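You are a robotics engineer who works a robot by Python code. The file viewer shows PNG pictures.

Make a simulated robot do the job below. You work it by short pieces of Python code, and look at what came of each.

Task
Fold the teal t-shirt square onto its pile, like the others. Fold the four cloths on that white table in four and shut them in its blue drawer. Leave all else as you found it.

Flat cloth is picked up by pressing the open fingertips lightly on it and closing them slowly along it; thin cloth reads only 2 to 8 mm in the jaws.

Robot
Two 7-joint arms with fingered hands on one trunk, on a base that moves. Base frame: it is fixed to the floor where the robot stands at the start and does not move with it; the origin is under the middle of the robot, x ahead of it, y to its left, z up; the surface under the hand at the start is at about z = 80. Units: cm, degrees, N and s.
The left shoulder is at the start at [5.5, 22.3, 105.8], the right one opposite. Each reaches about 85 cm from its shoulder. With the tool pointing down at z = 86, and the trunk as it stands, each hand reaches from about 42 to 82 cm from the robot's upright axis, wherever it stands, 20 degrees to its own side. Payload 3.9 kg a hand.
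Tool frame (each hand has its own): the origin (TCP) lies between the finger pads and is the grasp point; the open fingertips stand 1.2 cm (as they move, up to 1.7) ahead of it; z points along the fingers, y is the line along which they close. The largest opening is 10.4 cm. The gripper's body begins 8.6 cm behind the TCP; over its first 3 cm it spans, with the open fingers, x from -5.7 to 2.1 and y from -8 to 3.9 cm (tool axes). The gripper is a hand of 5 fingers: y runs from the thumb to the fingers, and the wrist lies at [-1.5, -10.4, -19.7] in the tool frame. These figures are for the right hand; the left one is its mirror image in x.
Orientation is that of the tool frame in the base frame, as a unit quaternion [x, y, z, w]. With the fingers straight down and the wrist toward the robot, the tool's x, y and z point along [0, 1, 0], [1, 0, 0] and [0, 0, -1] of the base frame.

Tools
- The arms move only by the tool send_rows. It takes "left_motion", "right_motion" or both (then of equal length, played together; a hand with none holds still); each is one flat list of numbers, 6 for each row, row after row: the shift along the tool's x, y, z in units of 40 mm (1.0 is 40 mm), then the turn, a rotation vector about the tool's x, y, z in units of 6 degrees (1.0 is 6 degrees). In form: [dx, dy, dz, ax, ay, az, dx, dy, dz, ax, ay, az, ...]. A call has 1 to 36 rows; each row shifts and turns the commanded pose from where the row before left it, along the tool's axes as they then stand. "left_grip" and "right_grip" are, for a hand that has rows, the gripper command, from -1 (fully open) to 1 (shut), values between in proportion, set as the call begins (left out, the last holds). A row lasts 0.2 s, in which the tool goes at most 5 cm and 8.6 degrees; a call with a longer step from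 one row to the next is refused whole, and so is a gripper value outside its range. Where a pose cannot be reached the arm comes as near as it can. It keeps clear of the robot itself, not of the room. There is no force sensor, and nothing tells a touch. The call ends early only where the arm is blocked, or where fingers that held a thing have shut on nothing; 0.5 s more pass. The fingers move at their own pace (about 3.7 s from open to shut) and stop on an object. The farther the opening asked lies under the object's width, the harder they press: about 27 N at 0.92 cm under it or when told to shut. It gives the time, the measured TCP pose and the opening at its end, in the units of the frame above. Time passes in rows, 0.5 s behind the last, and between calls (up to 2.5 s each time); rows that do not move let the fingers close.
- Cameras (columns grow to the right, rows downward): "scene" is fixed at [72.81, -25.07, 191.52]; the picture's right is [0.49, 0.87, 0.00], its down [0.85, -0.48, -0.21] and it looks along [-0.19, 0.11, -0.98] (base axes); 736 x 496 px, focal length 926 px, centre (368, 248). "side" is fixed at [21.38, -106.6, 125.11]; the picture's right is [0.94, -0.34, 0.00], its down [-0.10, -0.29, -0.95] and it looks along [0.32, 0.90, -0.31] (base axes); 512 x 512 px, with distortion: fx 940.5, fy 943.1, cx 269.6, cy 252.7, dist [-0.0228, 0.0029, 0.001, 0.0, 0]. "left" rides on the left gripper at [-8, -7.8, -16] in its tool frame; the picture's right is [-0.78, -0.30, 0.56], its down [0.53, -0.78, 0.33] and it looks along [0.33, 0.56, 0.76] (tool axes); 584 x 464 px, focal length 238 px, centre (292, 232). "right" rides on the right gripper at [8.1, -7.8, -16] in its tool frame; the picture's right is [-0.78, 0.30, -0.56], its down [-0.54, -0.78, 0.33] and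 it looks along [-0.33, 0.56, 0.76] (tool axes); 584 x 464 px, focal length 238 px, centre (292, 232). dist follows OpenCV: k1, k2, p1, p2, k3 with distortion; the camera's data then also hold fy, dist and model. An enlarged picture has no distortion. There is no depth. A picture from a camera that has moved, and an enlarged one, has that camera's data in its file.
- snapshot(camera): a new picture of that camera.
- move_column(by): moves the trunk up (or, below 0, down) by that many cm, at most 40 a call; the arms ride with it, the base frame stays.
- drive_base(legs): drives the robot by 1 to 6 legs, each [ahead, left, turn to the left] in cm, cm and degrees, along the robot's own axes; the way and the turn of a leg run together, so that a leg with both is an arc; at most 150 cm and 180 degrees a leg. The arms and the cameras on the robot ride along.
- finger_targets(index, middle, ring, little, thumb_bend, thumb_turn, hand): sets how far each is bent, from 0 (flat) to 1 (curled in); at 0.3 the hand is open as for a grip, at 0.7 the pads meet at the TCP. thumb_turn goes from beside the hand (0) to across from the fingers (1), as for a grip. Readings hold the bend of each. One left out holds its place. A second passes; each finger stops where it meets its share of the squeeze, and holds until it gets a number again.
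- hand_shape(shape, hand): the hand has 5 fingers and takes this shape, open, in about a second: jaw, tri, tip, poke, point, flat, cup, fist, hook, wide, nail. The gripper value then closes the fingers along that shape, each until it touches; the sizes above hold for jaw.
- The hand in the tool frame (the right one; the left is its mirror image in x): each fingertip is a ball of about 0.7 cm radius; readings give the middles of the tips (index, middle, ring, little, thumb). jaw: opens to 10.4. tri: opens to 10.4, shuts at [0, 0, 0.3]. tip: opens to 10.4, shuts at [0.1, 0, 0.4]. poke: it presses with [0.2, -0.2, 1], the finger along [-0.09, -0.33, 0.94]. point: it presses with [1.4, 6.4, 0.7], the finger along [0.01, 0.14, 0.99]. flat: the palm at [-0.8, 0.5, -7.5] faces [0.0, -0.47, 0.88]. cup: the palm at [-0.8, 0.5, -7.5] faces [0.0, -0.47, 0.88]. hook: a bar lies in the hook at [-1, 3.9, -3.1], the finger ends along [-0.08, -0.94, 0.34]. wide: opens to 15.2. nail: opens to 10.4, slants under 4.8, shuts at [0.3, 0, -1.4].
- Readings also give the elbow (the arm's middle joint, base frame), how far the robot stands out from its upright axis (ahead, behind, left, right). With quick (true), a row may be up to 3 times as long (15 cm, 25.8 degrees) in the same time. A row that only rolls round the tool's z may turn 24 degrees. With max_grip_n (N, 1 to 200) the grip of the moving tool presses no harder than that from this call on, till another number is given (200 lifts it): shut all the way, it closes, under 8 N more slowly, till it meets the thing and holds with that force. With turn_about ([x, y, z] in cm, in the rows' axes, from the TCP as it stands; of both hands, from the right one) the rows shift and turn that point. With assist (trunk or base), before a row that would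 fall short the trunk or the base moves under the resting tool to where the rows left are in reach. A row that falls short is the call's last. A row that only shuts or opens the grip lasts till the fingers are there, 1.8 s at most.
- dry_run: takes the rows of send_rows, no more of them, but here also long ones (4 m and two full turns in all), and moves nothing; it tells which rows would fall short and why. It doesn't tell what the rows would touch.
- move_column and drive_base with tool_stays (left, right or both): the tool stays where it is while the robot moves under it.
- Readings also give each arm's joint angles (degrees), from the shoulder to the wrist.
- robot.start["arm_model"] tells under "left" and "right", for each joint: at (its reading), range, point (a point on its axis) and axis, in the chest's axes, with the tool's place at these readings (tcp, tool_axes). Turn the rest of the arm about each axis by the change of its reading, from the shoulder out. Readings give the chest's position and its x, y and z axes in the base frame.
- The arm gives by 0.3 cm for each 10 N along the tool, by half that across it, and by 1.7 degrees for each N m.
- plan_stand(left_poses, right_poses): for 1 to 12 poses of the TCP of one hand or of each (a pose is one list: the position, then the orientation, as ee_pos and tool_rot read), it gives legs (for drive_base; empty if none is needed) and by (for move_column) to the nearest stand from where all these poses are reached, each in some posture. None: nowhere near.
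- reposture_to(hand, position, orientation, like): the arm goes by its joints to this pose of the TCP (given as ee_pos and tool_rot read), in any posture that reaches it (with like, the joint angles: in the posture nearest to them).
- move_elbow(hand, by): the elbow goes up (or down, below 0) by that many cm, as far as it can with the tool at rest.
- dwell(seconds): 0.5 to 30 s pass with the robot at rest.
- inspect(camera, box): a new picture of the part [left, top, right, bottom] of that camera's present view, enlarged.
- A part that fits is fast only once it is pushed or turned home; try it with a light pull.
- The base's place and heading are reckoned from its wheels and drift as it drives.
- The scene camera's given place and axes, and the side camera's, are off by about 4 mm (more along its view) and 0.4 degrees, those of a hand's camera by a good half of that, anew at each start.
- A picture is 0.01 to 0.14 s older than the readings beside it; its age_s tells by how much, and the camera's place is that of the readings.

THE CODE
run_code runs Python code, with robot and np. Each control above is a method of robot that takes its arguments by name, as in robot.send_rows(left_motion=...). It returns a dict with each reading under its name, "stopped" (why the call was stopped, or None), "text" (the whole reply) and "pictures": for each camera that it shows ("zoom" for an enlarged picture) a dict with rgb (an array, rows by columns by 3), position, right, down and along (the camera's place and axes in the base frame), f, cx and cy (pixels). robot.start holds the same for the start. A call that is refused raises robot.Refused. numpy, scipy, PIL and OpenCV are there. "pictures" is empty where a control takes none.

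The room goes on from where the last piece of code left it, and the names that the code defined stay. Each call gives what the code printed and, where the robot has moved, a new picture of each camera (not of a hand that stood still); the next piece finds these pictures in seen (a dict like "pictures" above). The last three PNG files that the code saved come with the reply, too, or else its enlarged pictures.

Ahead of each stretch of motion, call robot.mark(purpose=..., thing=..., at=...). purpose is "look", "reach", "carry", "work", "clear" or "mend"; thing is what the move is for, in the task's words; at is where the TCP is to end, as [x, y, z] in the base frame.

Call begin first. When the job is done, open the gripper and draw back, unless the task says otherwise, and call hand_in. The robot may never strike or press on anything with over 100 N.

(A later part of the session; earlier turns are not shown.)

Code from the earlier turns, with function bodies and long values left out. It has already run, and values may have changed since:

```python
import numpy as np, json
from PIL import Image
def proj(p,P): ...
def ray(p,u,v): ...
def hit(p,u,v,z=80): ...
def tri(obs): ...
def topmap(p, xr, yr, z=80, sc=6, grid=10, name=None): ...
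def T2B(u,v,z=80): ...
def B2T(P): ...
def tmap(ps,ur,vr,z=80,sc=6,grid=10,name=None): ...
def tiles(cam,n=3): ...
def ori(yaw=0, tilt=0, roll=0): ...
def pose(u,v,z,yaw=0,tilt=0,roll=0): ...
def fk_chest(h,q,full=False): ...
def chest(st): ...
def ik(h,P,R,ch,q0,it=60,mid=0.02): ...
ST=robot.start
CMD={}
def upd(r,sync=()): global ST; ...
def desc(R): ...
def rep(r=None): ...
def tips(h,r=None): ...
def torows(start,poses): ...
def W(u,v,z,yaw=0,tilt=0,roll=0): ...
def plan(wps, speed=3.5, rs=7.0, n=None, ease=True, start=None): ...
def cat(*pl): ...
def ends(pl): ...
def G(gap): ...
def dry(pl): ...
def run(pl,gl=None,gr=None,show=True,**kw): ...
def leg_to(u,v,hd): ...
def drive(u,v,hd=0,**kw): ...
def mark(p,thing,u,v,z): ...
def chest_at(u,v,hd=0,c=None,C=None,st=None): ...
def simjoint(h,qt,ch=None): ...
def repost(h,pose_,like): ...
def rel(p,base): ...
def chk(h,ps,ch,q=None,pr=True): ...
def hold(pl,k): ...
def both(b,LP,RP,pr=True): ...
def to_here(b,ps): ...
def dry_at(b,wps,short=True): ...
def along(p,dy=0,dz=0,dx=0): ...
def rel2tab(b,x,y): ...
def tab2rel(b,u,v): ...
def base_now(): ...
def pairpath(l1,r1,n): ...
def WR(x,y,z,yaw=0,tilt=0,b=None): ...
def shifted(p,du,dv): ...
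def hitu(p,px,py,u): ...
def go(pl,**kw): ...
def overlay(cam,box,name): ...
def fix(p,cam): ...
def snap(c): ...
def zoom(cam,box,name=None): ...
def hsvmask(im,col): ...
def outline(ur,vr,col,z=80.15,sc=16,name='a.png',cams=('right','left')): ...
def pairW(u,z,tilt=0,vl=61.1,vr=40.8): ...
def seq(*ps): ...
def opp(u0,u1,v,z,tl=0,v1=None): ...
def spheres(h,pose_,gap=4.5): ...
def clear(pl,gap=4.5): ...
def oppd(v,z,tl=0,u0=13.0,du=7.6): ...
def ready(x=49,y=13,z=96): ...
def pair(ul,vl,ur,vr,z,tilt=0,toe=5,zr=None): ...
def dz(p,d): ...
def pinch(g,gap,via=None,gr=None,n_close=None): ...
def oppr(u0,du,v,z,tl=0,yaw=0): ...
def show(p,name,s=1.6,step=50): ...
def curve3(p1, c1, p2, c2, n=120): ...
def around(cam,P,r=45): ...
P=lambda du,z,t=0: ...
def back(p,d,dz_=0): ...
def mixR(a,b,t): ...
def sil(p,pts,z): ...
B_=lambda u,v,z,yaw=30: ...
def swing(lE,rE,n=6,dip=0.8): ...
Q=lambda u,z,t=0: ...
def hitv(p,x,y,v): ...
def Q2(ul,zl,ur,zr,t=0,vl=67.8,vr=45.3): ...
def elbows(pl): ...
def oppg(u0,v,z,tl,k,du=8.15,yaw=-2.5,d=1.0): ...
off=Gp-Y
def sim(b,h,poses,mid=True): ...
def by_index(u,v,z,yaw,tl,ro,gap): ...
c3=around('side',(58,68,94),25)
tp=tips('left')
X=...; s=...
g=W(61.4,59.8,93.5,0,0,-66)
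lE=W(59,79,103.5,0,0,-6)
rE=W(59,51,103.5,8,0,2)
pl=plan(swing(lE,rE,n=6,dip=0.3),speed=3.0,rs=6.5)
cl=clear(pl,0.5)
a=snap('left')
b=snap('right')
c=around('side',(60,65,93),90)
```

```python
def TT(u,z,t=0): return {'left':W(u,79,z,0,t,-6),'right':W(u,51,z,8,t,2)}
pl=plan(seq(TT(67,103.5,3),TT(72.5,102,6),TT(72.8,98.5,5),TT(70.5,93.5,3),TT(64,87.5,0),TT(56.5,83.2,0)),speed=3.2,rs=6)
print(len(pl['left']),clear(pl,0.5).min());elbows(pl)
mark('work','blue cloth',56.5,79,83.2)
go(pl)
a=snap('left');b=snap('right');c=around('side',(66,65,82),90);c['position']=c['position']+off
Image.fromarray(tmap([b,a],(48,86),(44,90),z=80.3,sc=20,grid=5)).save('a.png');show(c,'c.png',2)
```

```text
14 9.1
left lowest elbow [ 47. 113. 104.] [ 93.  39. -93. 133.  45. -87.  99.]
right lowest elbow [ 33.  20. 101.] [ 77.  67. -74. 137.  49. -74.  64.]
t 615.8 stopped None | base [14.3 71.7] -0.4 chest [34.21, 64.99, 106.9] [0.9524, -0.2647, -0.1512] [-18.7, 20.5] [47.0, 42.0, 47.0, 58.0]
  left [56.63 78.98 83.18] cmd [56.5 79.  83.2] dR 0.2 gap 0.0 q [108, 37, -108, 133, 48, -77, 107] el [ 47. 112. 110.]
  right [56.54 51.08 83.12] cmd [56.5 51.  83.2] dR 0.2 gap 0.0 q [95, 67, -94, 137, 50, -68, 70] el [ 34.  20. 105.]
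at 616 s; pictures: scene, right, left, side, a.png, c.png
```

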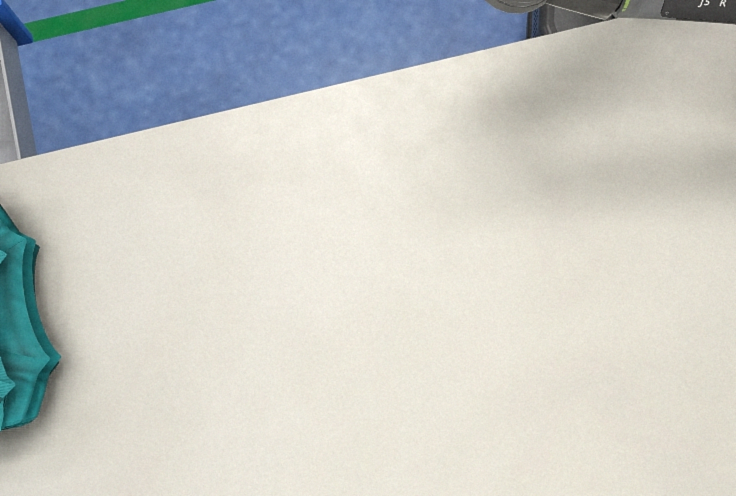

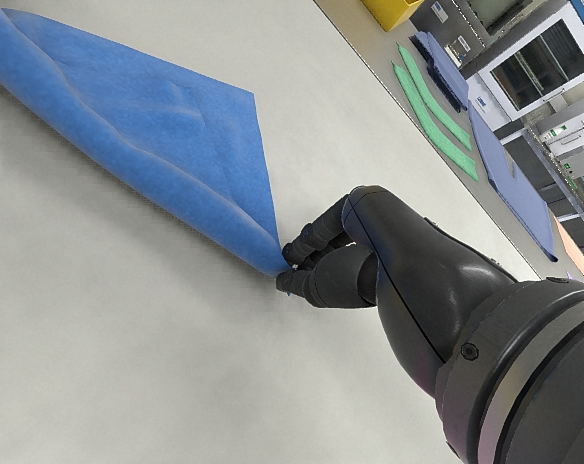

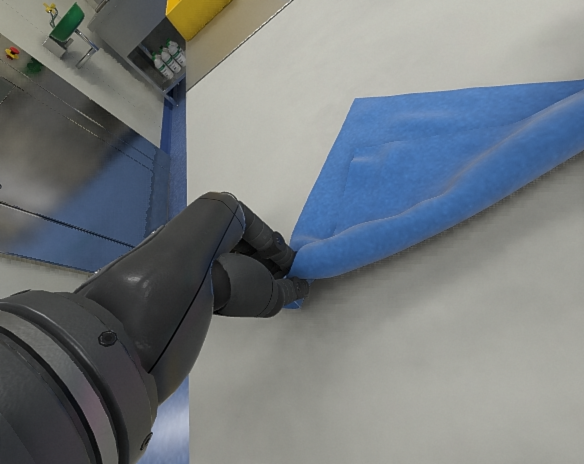

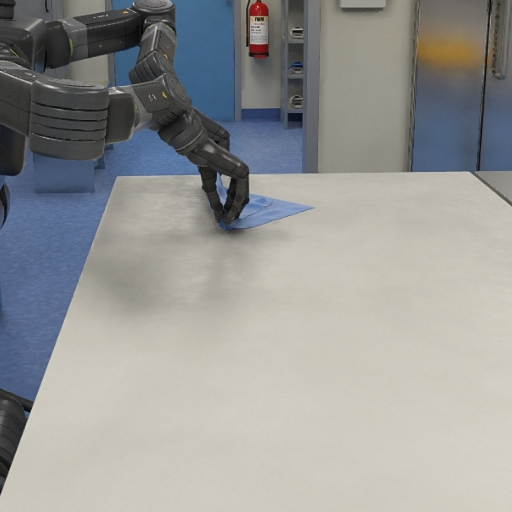

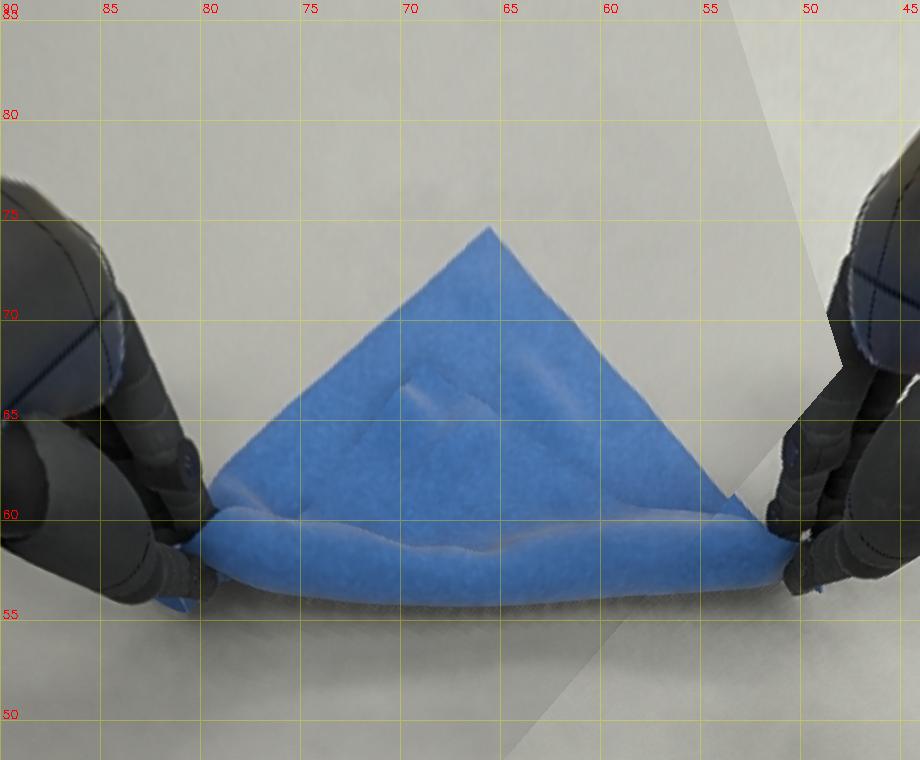

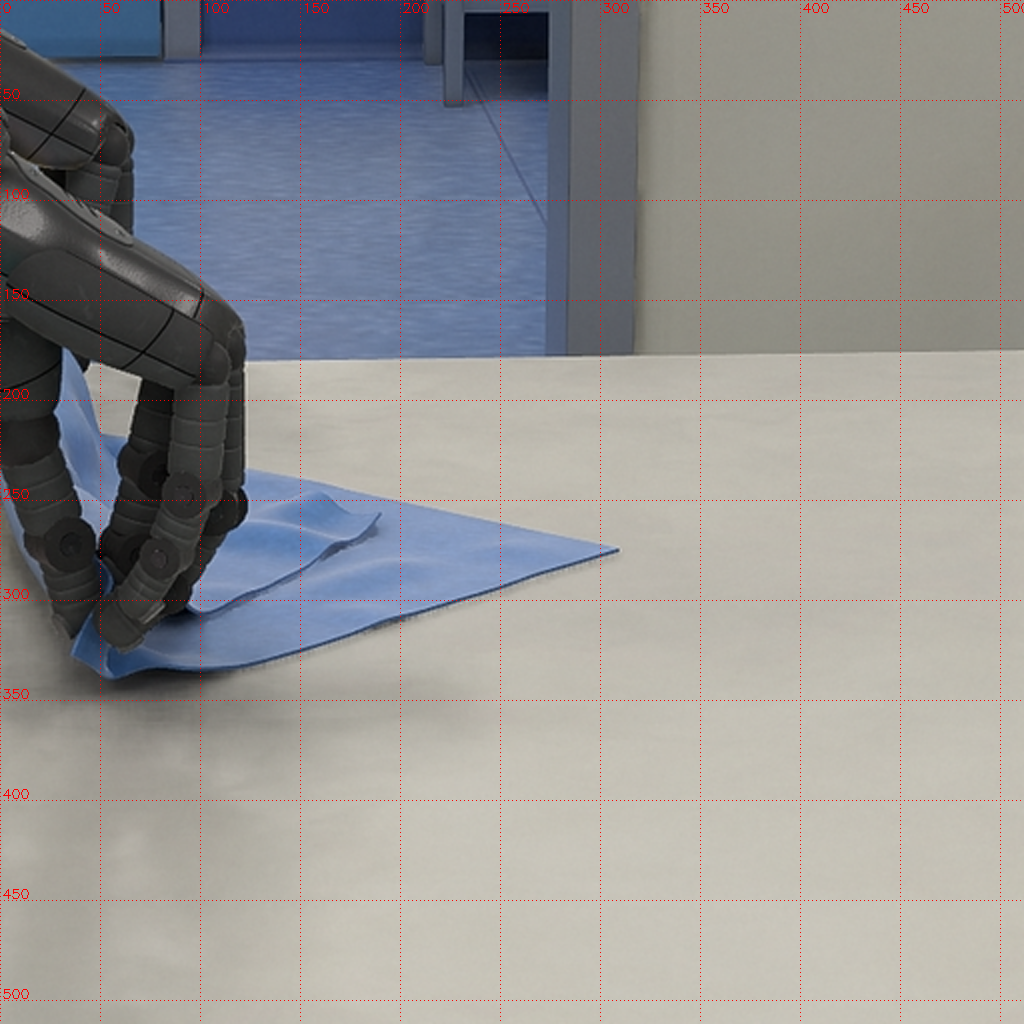

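```python
mark('clear','blue cloth',56.5,84,84)
run(plan({'left':[W(56.3,79.6,83.0,0,0,-6),W(56.3,84,84,-3,0,-8)]},n=4),gl=2.2,show=False)
pl=plan({'left':[W(59,83,90,-15,0,-8),W(67.5,71.5,89,-42,0,-5)]},speed=3.8,rs=7)
print(clear(pl,4.4).min());elbows(pl)
mark('reach','blue cloth',67.5,71.5,89)
go(pl,gl=4.4)
a=around('left',(67,68,81),60);b=around('right',(67,68,81),50);c=around('side',(66,67,82),35);c['position']=c['position']+off
show(a,'a.png',2);show(b,'b.png',2);show(c,'c.png',2)
```

```text
12.9
left lowest elbow [ 49. 108. 103.] [ 91.  29. -76.  99.  71. -66.  30.]
t 619.1 stopped None | base [14.3 71.7] -0.4 chest [34.23, 64.96, 106.89] [0.9524, -0.2645, -0.1516] [-18.7, 20.5] [60.0, 42.0, 43.0, 58.0]
  left [67.56 71.46 88.94] cmd [67.5 71.5 89. ] dR 0.3 gap 4.44 q [113, 29, -104, 99, 85, -46, 35] el [ 49. 108. 113.]
  right [56.54 51.04 83.21] cmd [56.5 51.  83.2] dR 0.1 gap 0.0 q [95, 67, -94, 137, 50, -69, 70] el [ 34.  20. 105.]
at 619 s; pictures: scene, left, side, a.png, b.png, c.png
```

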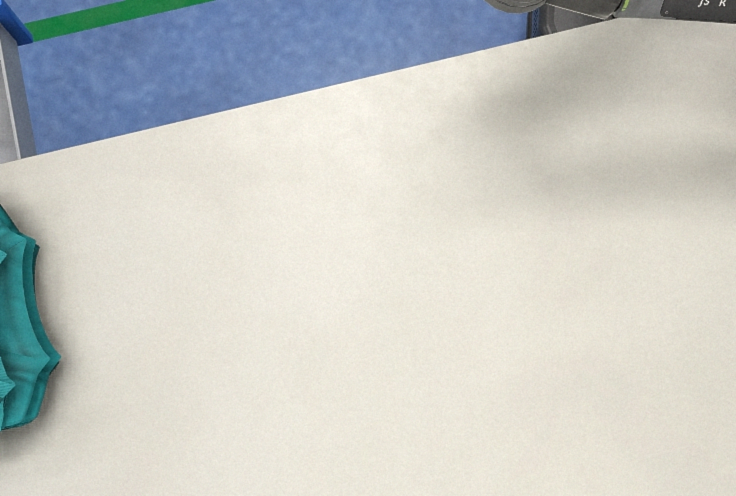

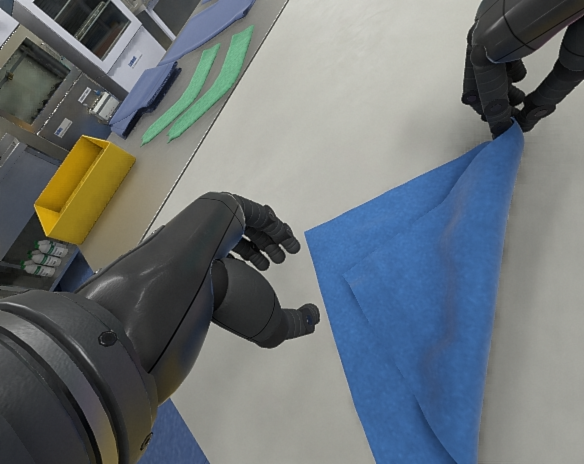

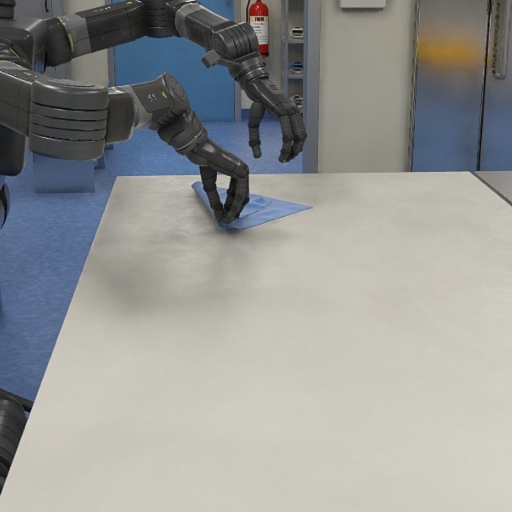

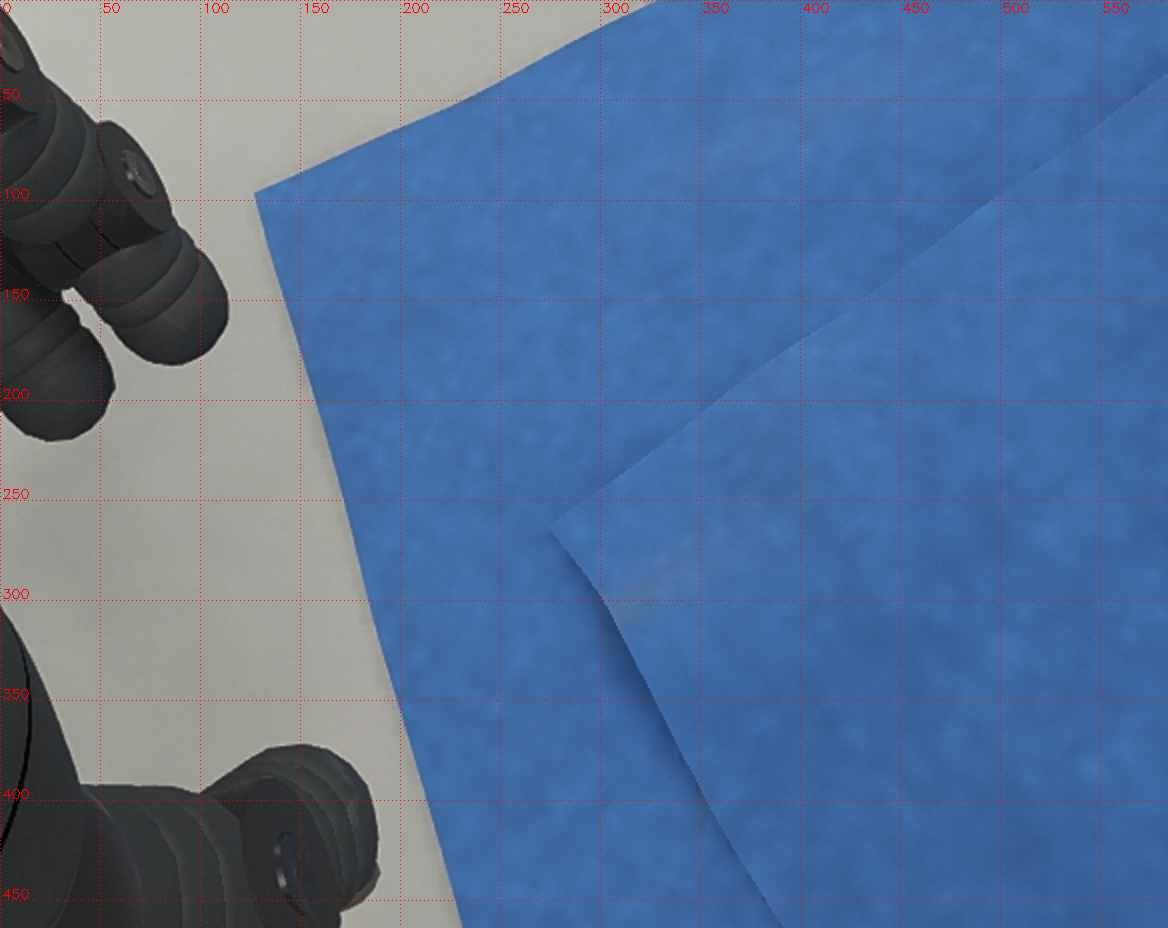

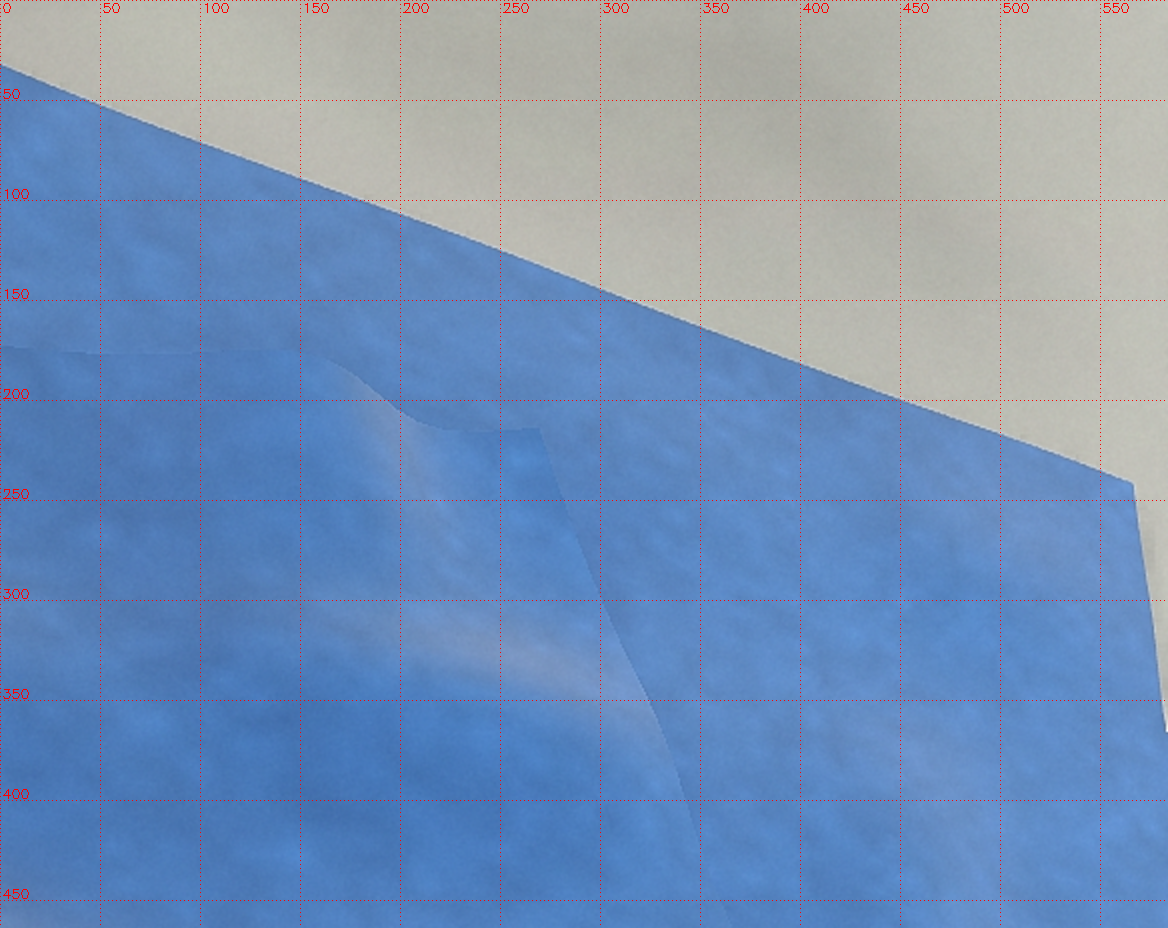

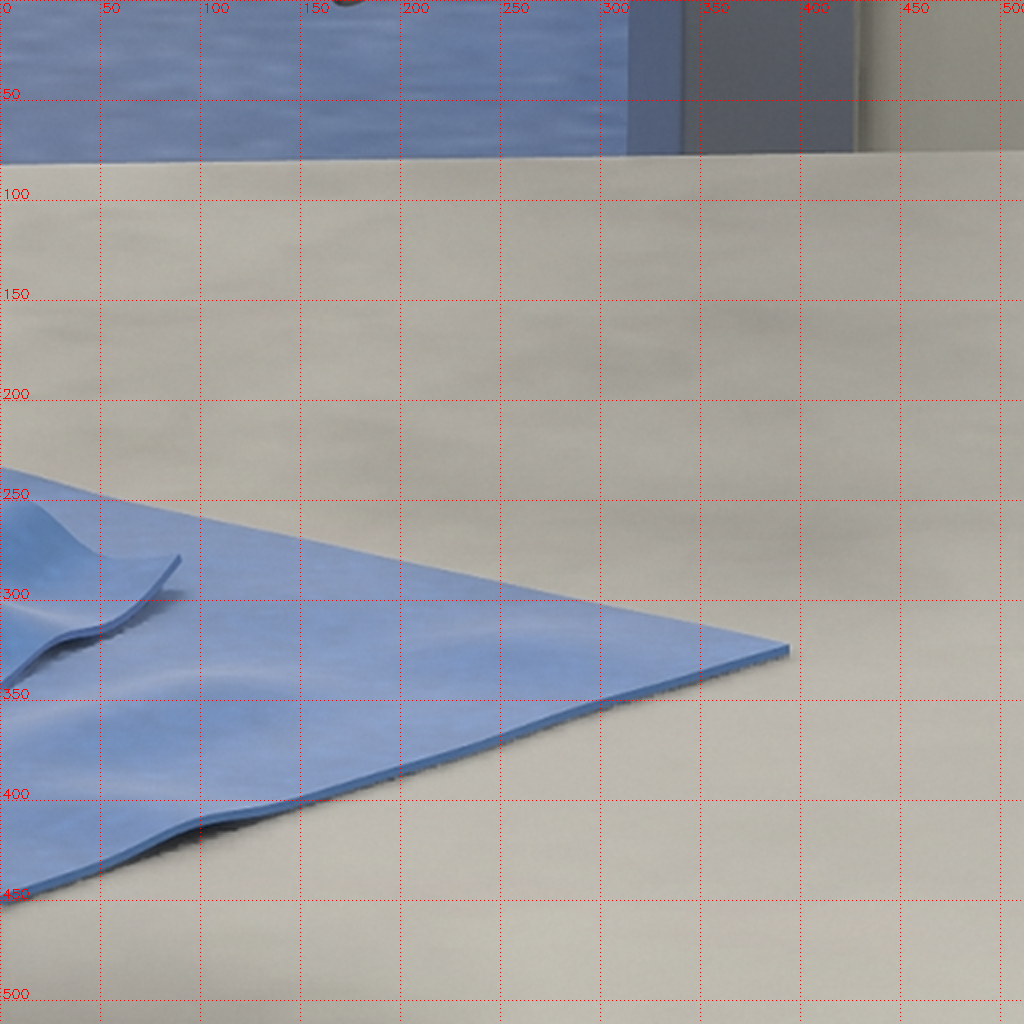

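```python
Fc=B2T(hit(a,128,96,80.15));e1=B2T(hit(a,325,2,80.15))-Fc;e2=B2T(hit(a,231,462,80.15))-Fc
e1/=np.linalg.norm(e1);e2/=np.linalg.norm(e2);print(Fc,B2T(hit(b,566,242,80.15)),np.degrees(np.arctan2(e1[1],e1[0])),np.degrees(np.arctan2(e2[1],e2[0])))
Ec=B2T(hit(a,274,264,80.8));print('E',Ec,(Ec-Fc)@e1,(Ec-Fc)@e2,(B2T(hit(a,352,400,80.6))-Fc)@e1)
Pp=Fc+2.0*e1+4.1*e2;yaw=np.degrees(np.arctan2(-e2[1],-e2[0]));print(Pp,yaw,np.linalg.norm(Pp[:2]-B2T(CMD['right'][0])[:2]))
g={'left':W(Pp[0],Pp[1],80.95,yaw,0,-3)}
mark('reach','blue cloth',Pp[0],Pp[1],81)
pinch(g,4.2)
a=around('left',(70,67,81),60);show(a,'a.png',2)
```

```text
[74.60624993 65.38562188 80.15      ] [74.52096421 65.14651363 80.15      ] -138.64023622446678 131.6004972023325
E [67.30621837 69.00536386 80.8       ] 3.08735237146429 7.5535449640297845 3.83910482395292
[70.38297526 67.13000056 80.15      ] -48.39950279766751 21.281774370947133
{'left': array([70.47, 67.03, 81.21])}
t 625.1 stopped None | base [14.3 71.7] -0.4 chest [34.14, 64.96, 107.0] [0.9527, -0.2647, -0.1497] [-18.7, 20.5] [62.0, 42.0, 38.0, 58.0]
  left [70.47 67.05 81.29] cmd [70.38 67.13 81.  ] dR 0.3 gap 0.0 q [103, 19, -106, 86, 83, -39, 25] el [ 51. 103. 108.]
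  right [56.53 51.03 83.17] cmd [56.5 51.  83.2] dR 0.2 gap 0.0 q [95, 67, -94, 137, 50, -68, 70] el [ 34.  20. 105.]
[array([ 0.25,  0.45, -1.23])]
at 625 s; pictures: scene, left, side, a.png
```

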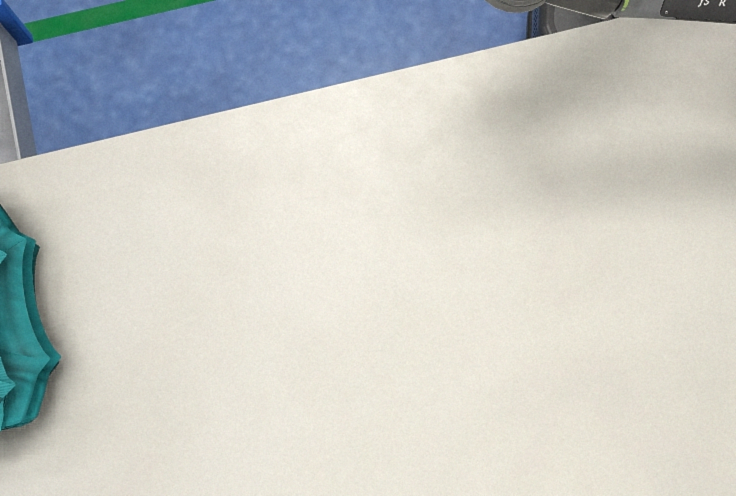

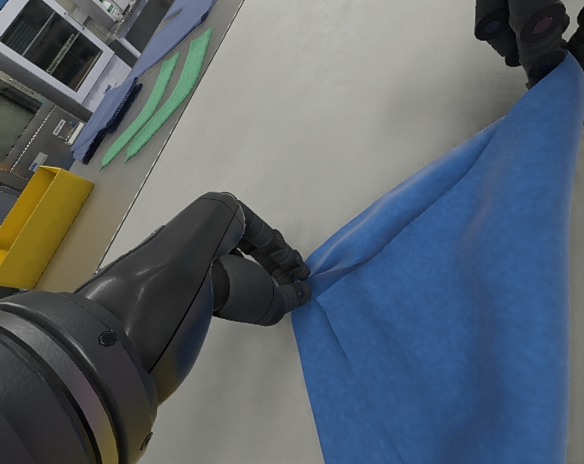

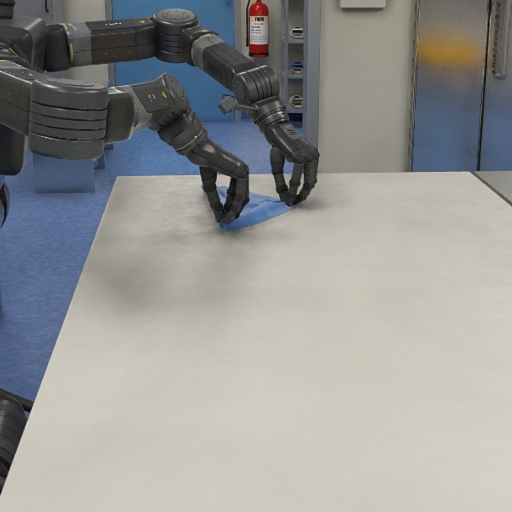

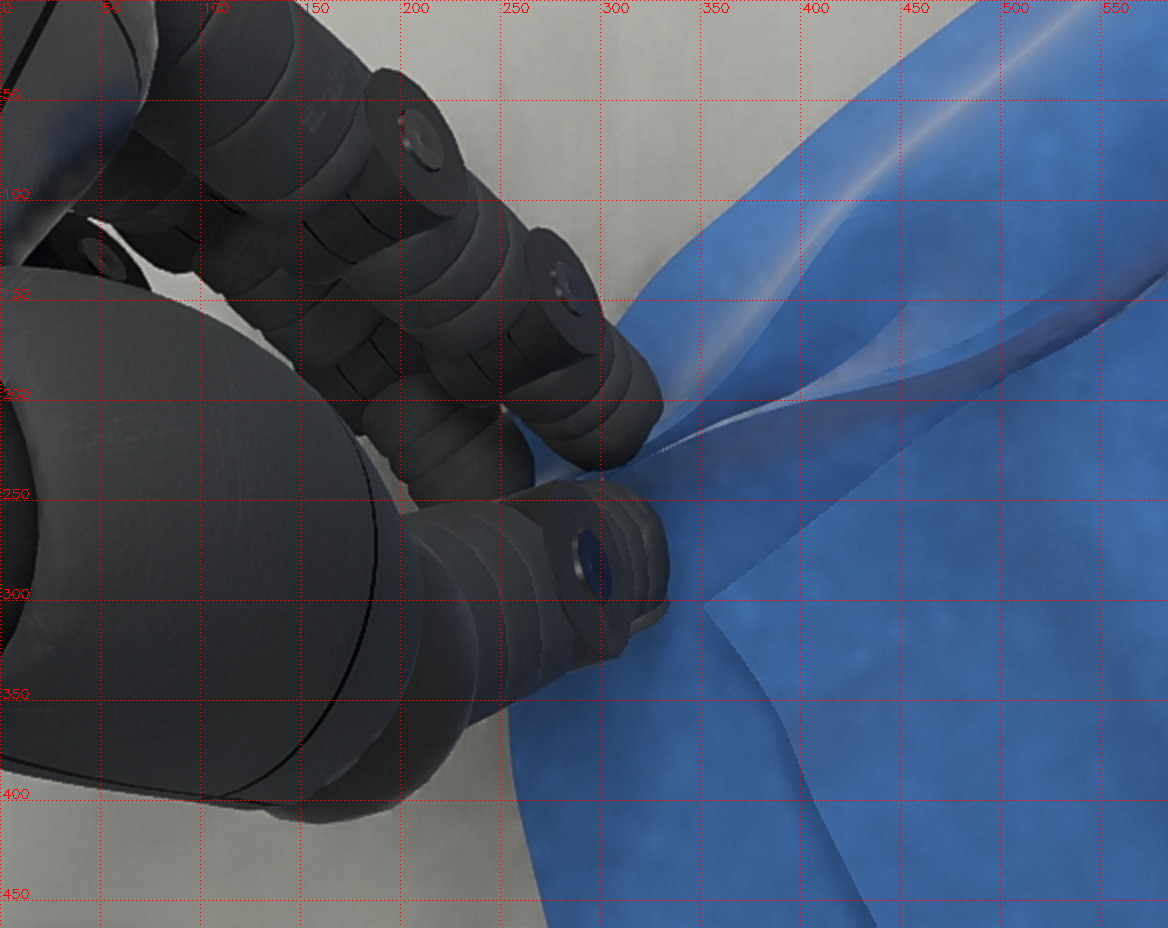

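```python
w1={'left':W(68.5,68.5,88,-42,0,-3),'right':W(56.5,51.6,89,14,0,2)}
w2={'left':W(63,73.5,99,-22,0,-4),'right':W(56.3,53.9,99.5,30,3,2)}
w3={'left':W(57,76.3,106.5,-5,0,-4),'right':W(57,55.5,106.5,45,8,2)}
pl=plan(seq(w1,w2,w3),speed=3.2,rs=6)
cl=clear(pl,0.5);print(len(pl['left']),cl.min(),[round(np.linalg.norm(l[0]-r[0]),1) for l,r in zip(pl['left'],pl['right'])]);elbows(pl)
assert cl.min()>=0.8
mark('work','blue cloth',57,76.3,106.5)
go(pl)
a=snap('left');b=snap('right');c=around('side',(58,65,94),90);c['position']=c['position']+off
show(a,'a.png',2);show(b,'b.png',2);show(c,'c.png',2)
```

```text
11 10.2 [np.float64(21.2), np.float64(20.9), np.float64(20.7), np.float64(20.6), np.float64(20.6), np.float64(20.7), np.float64(20.7), np.float64(20.7), np.float64(20.6), np.float64(20.7), np.float64(20.8)]
left lowest elbow [ 51. 103.  99.] [131.  33. -86. 117.  88. -87.  83.]
right lowest elbow [ 33.  20. 103.] [107.  61. -62. 120. 100. -74.  19.]
t 627.7 stopped None | base [14.3 71.7] -0.4 chest [34.15, 64.98, 106.95] [0.9526, -0.2647, -0.1502] [-18.7, 20.5] [48.0, 42.0, 45.0, 58.0]
  left [ 57.06  76.36 106.42] cmd [ 57.   76.3 106.5] dR 0.3 gap 0.0 q [141, 33, -97, 118, 93, -78, 83] el [ 41. 110. 126.]
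  right [ 57.05  55.51 106.51] cmd [ 57.   55.5 106.5] dR 0.2 gap 0.0 q [117, 63, -75, 120, 103, -69, 18] el [ 35.  21. 112.]
at 628 s; pictures: scene, right, left, side, a.png, b.png, c.png
```

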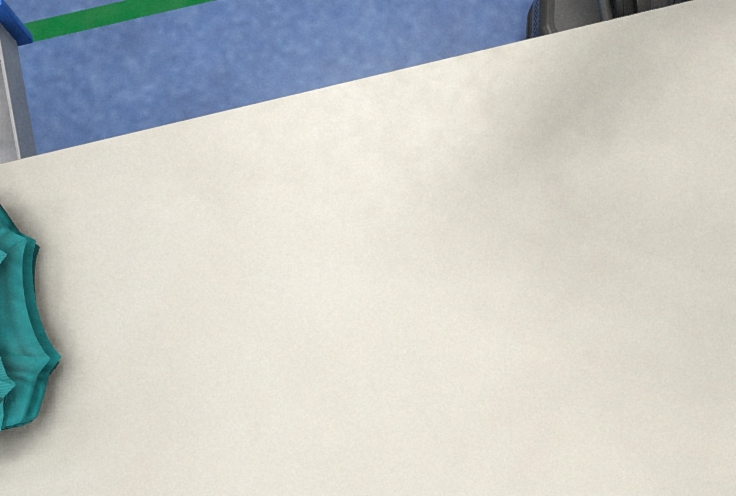

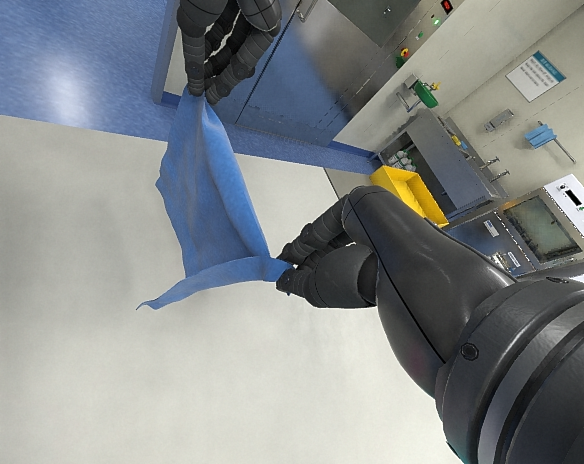

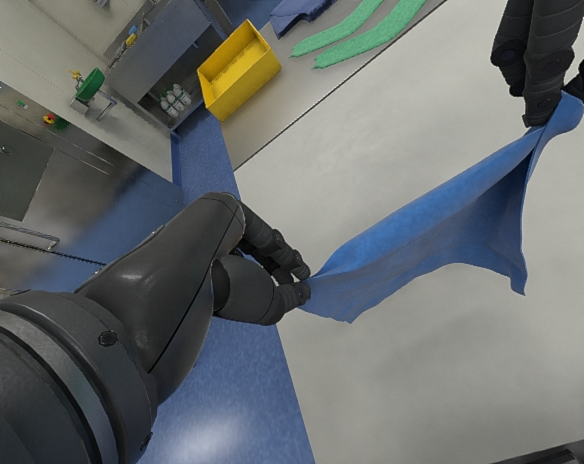

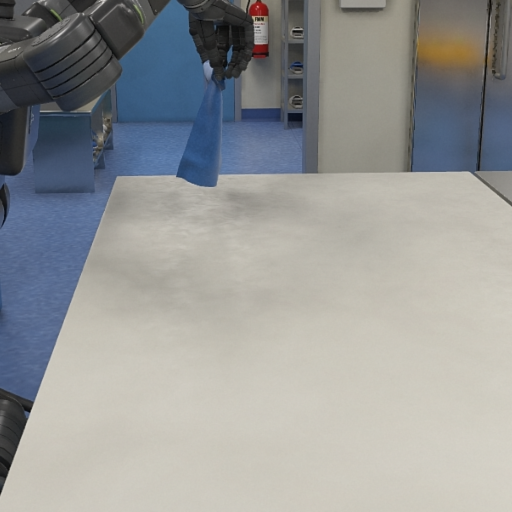

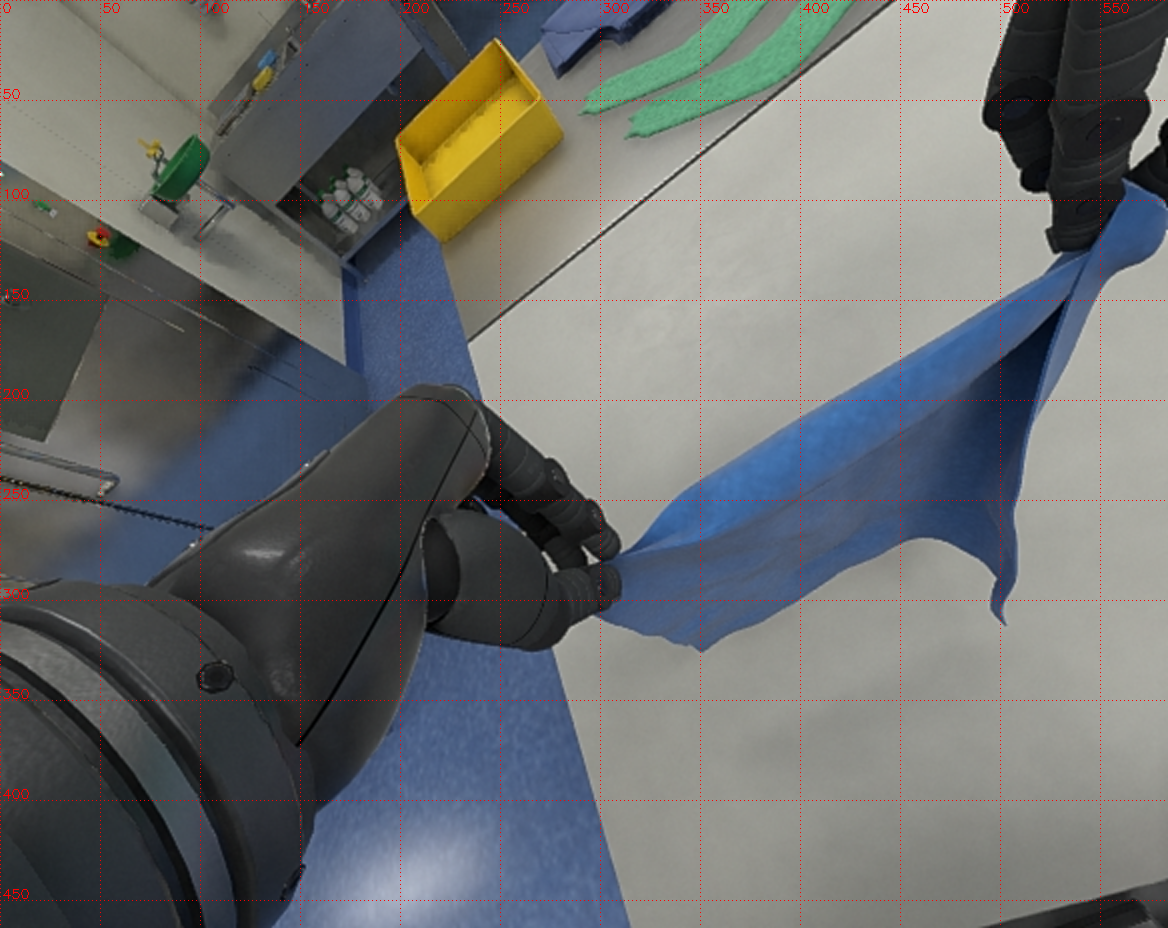

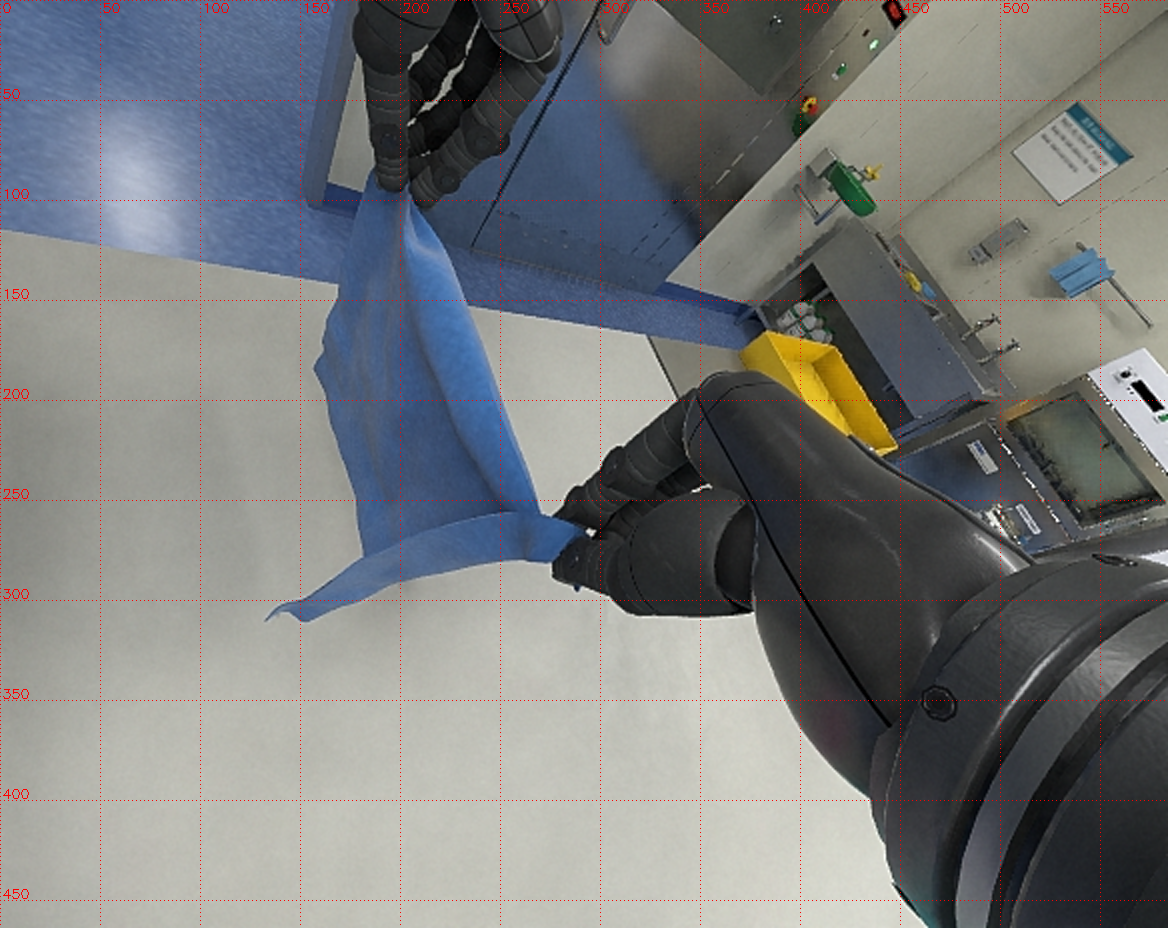

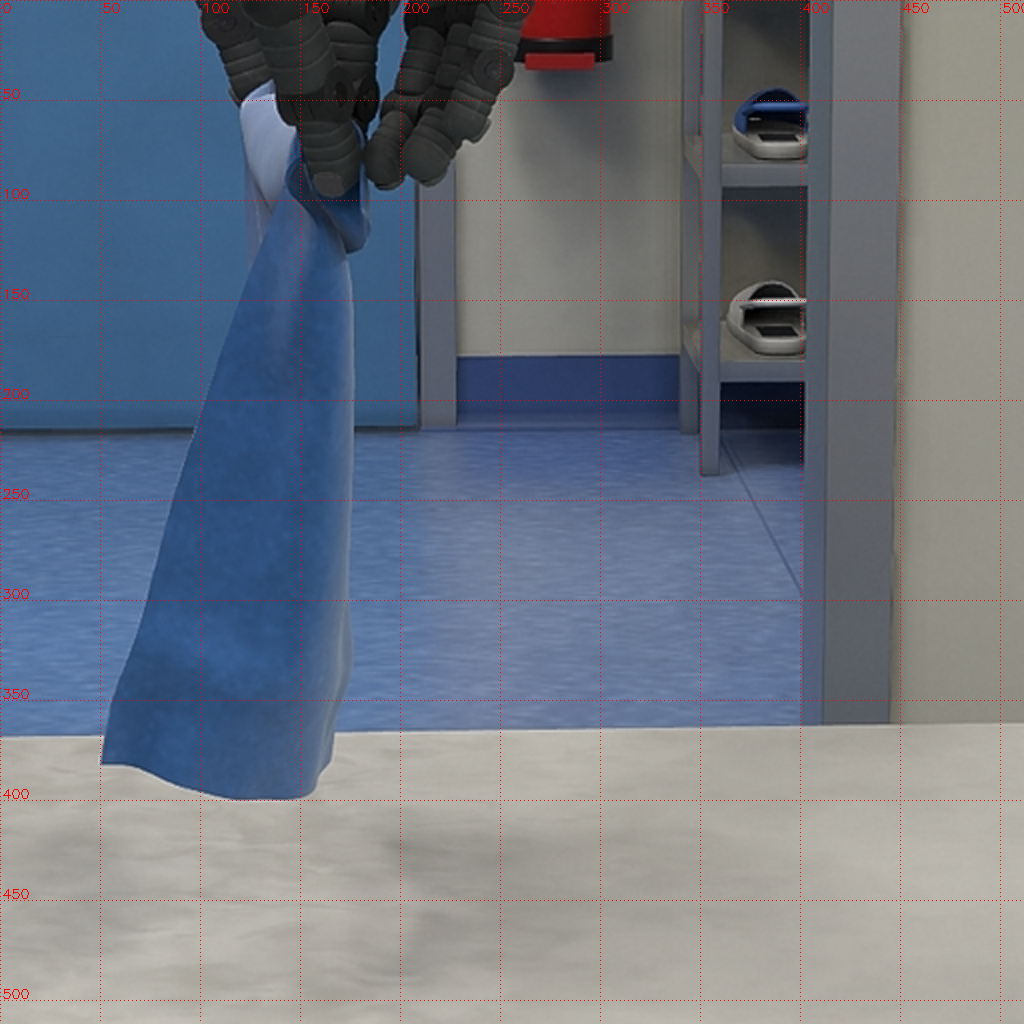

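```python
w={'left':W(58,76.3,102,-5,2,-4),'right':W(58,55.3,102,92,26,2)}
pl=plan(seq(w),speed=3,rs=7)
cl=clear(pl,0.5);print(len(pl['left']),cl.min());elbows(pl)
go(pl)
a=snap('left');b=snap('right');c=around('side',(58,65,92),80);c['position']=c['position']+off
show(a,'a.png',2);show(b,'b.png',2);show(c,'c.png',2)
```

```text
9 12.6
left lowest elbow [ 45. 110. 119.] [125.  33. -88. 122.  79. -85.  87.]
right lowest elbow [40. 26. 97.] [ 69.  48. -29.  99. 123. -86. -41.]
t 633.3 stopped None | base [14.3 71.7] -0.4 chest [34.21, 64.96, 106.94] [0.9525, -0.2647, -0.1509] [-18.7, 20.5] [52.0, 42.0, 45.0, 58.0]
  left [ 58.11  76.29 101.91] cmd [ 58.   76.3 102. ] dR 0.2 gap 0.0 q [137, 33, -100, 122, 84, -75, 89] el [ 43. 110. 124.]
  right [ 58.08  55.28 101.97] cmd [ 58.   55.3 102. ] dR 0.3 gap 0.0 q [92, 61, -66, 100, 142, -71, -54] el [ 37.  22. 105.]
at 634 s; pictures: scene, right, left, side, a.png, b.png, c.png
```

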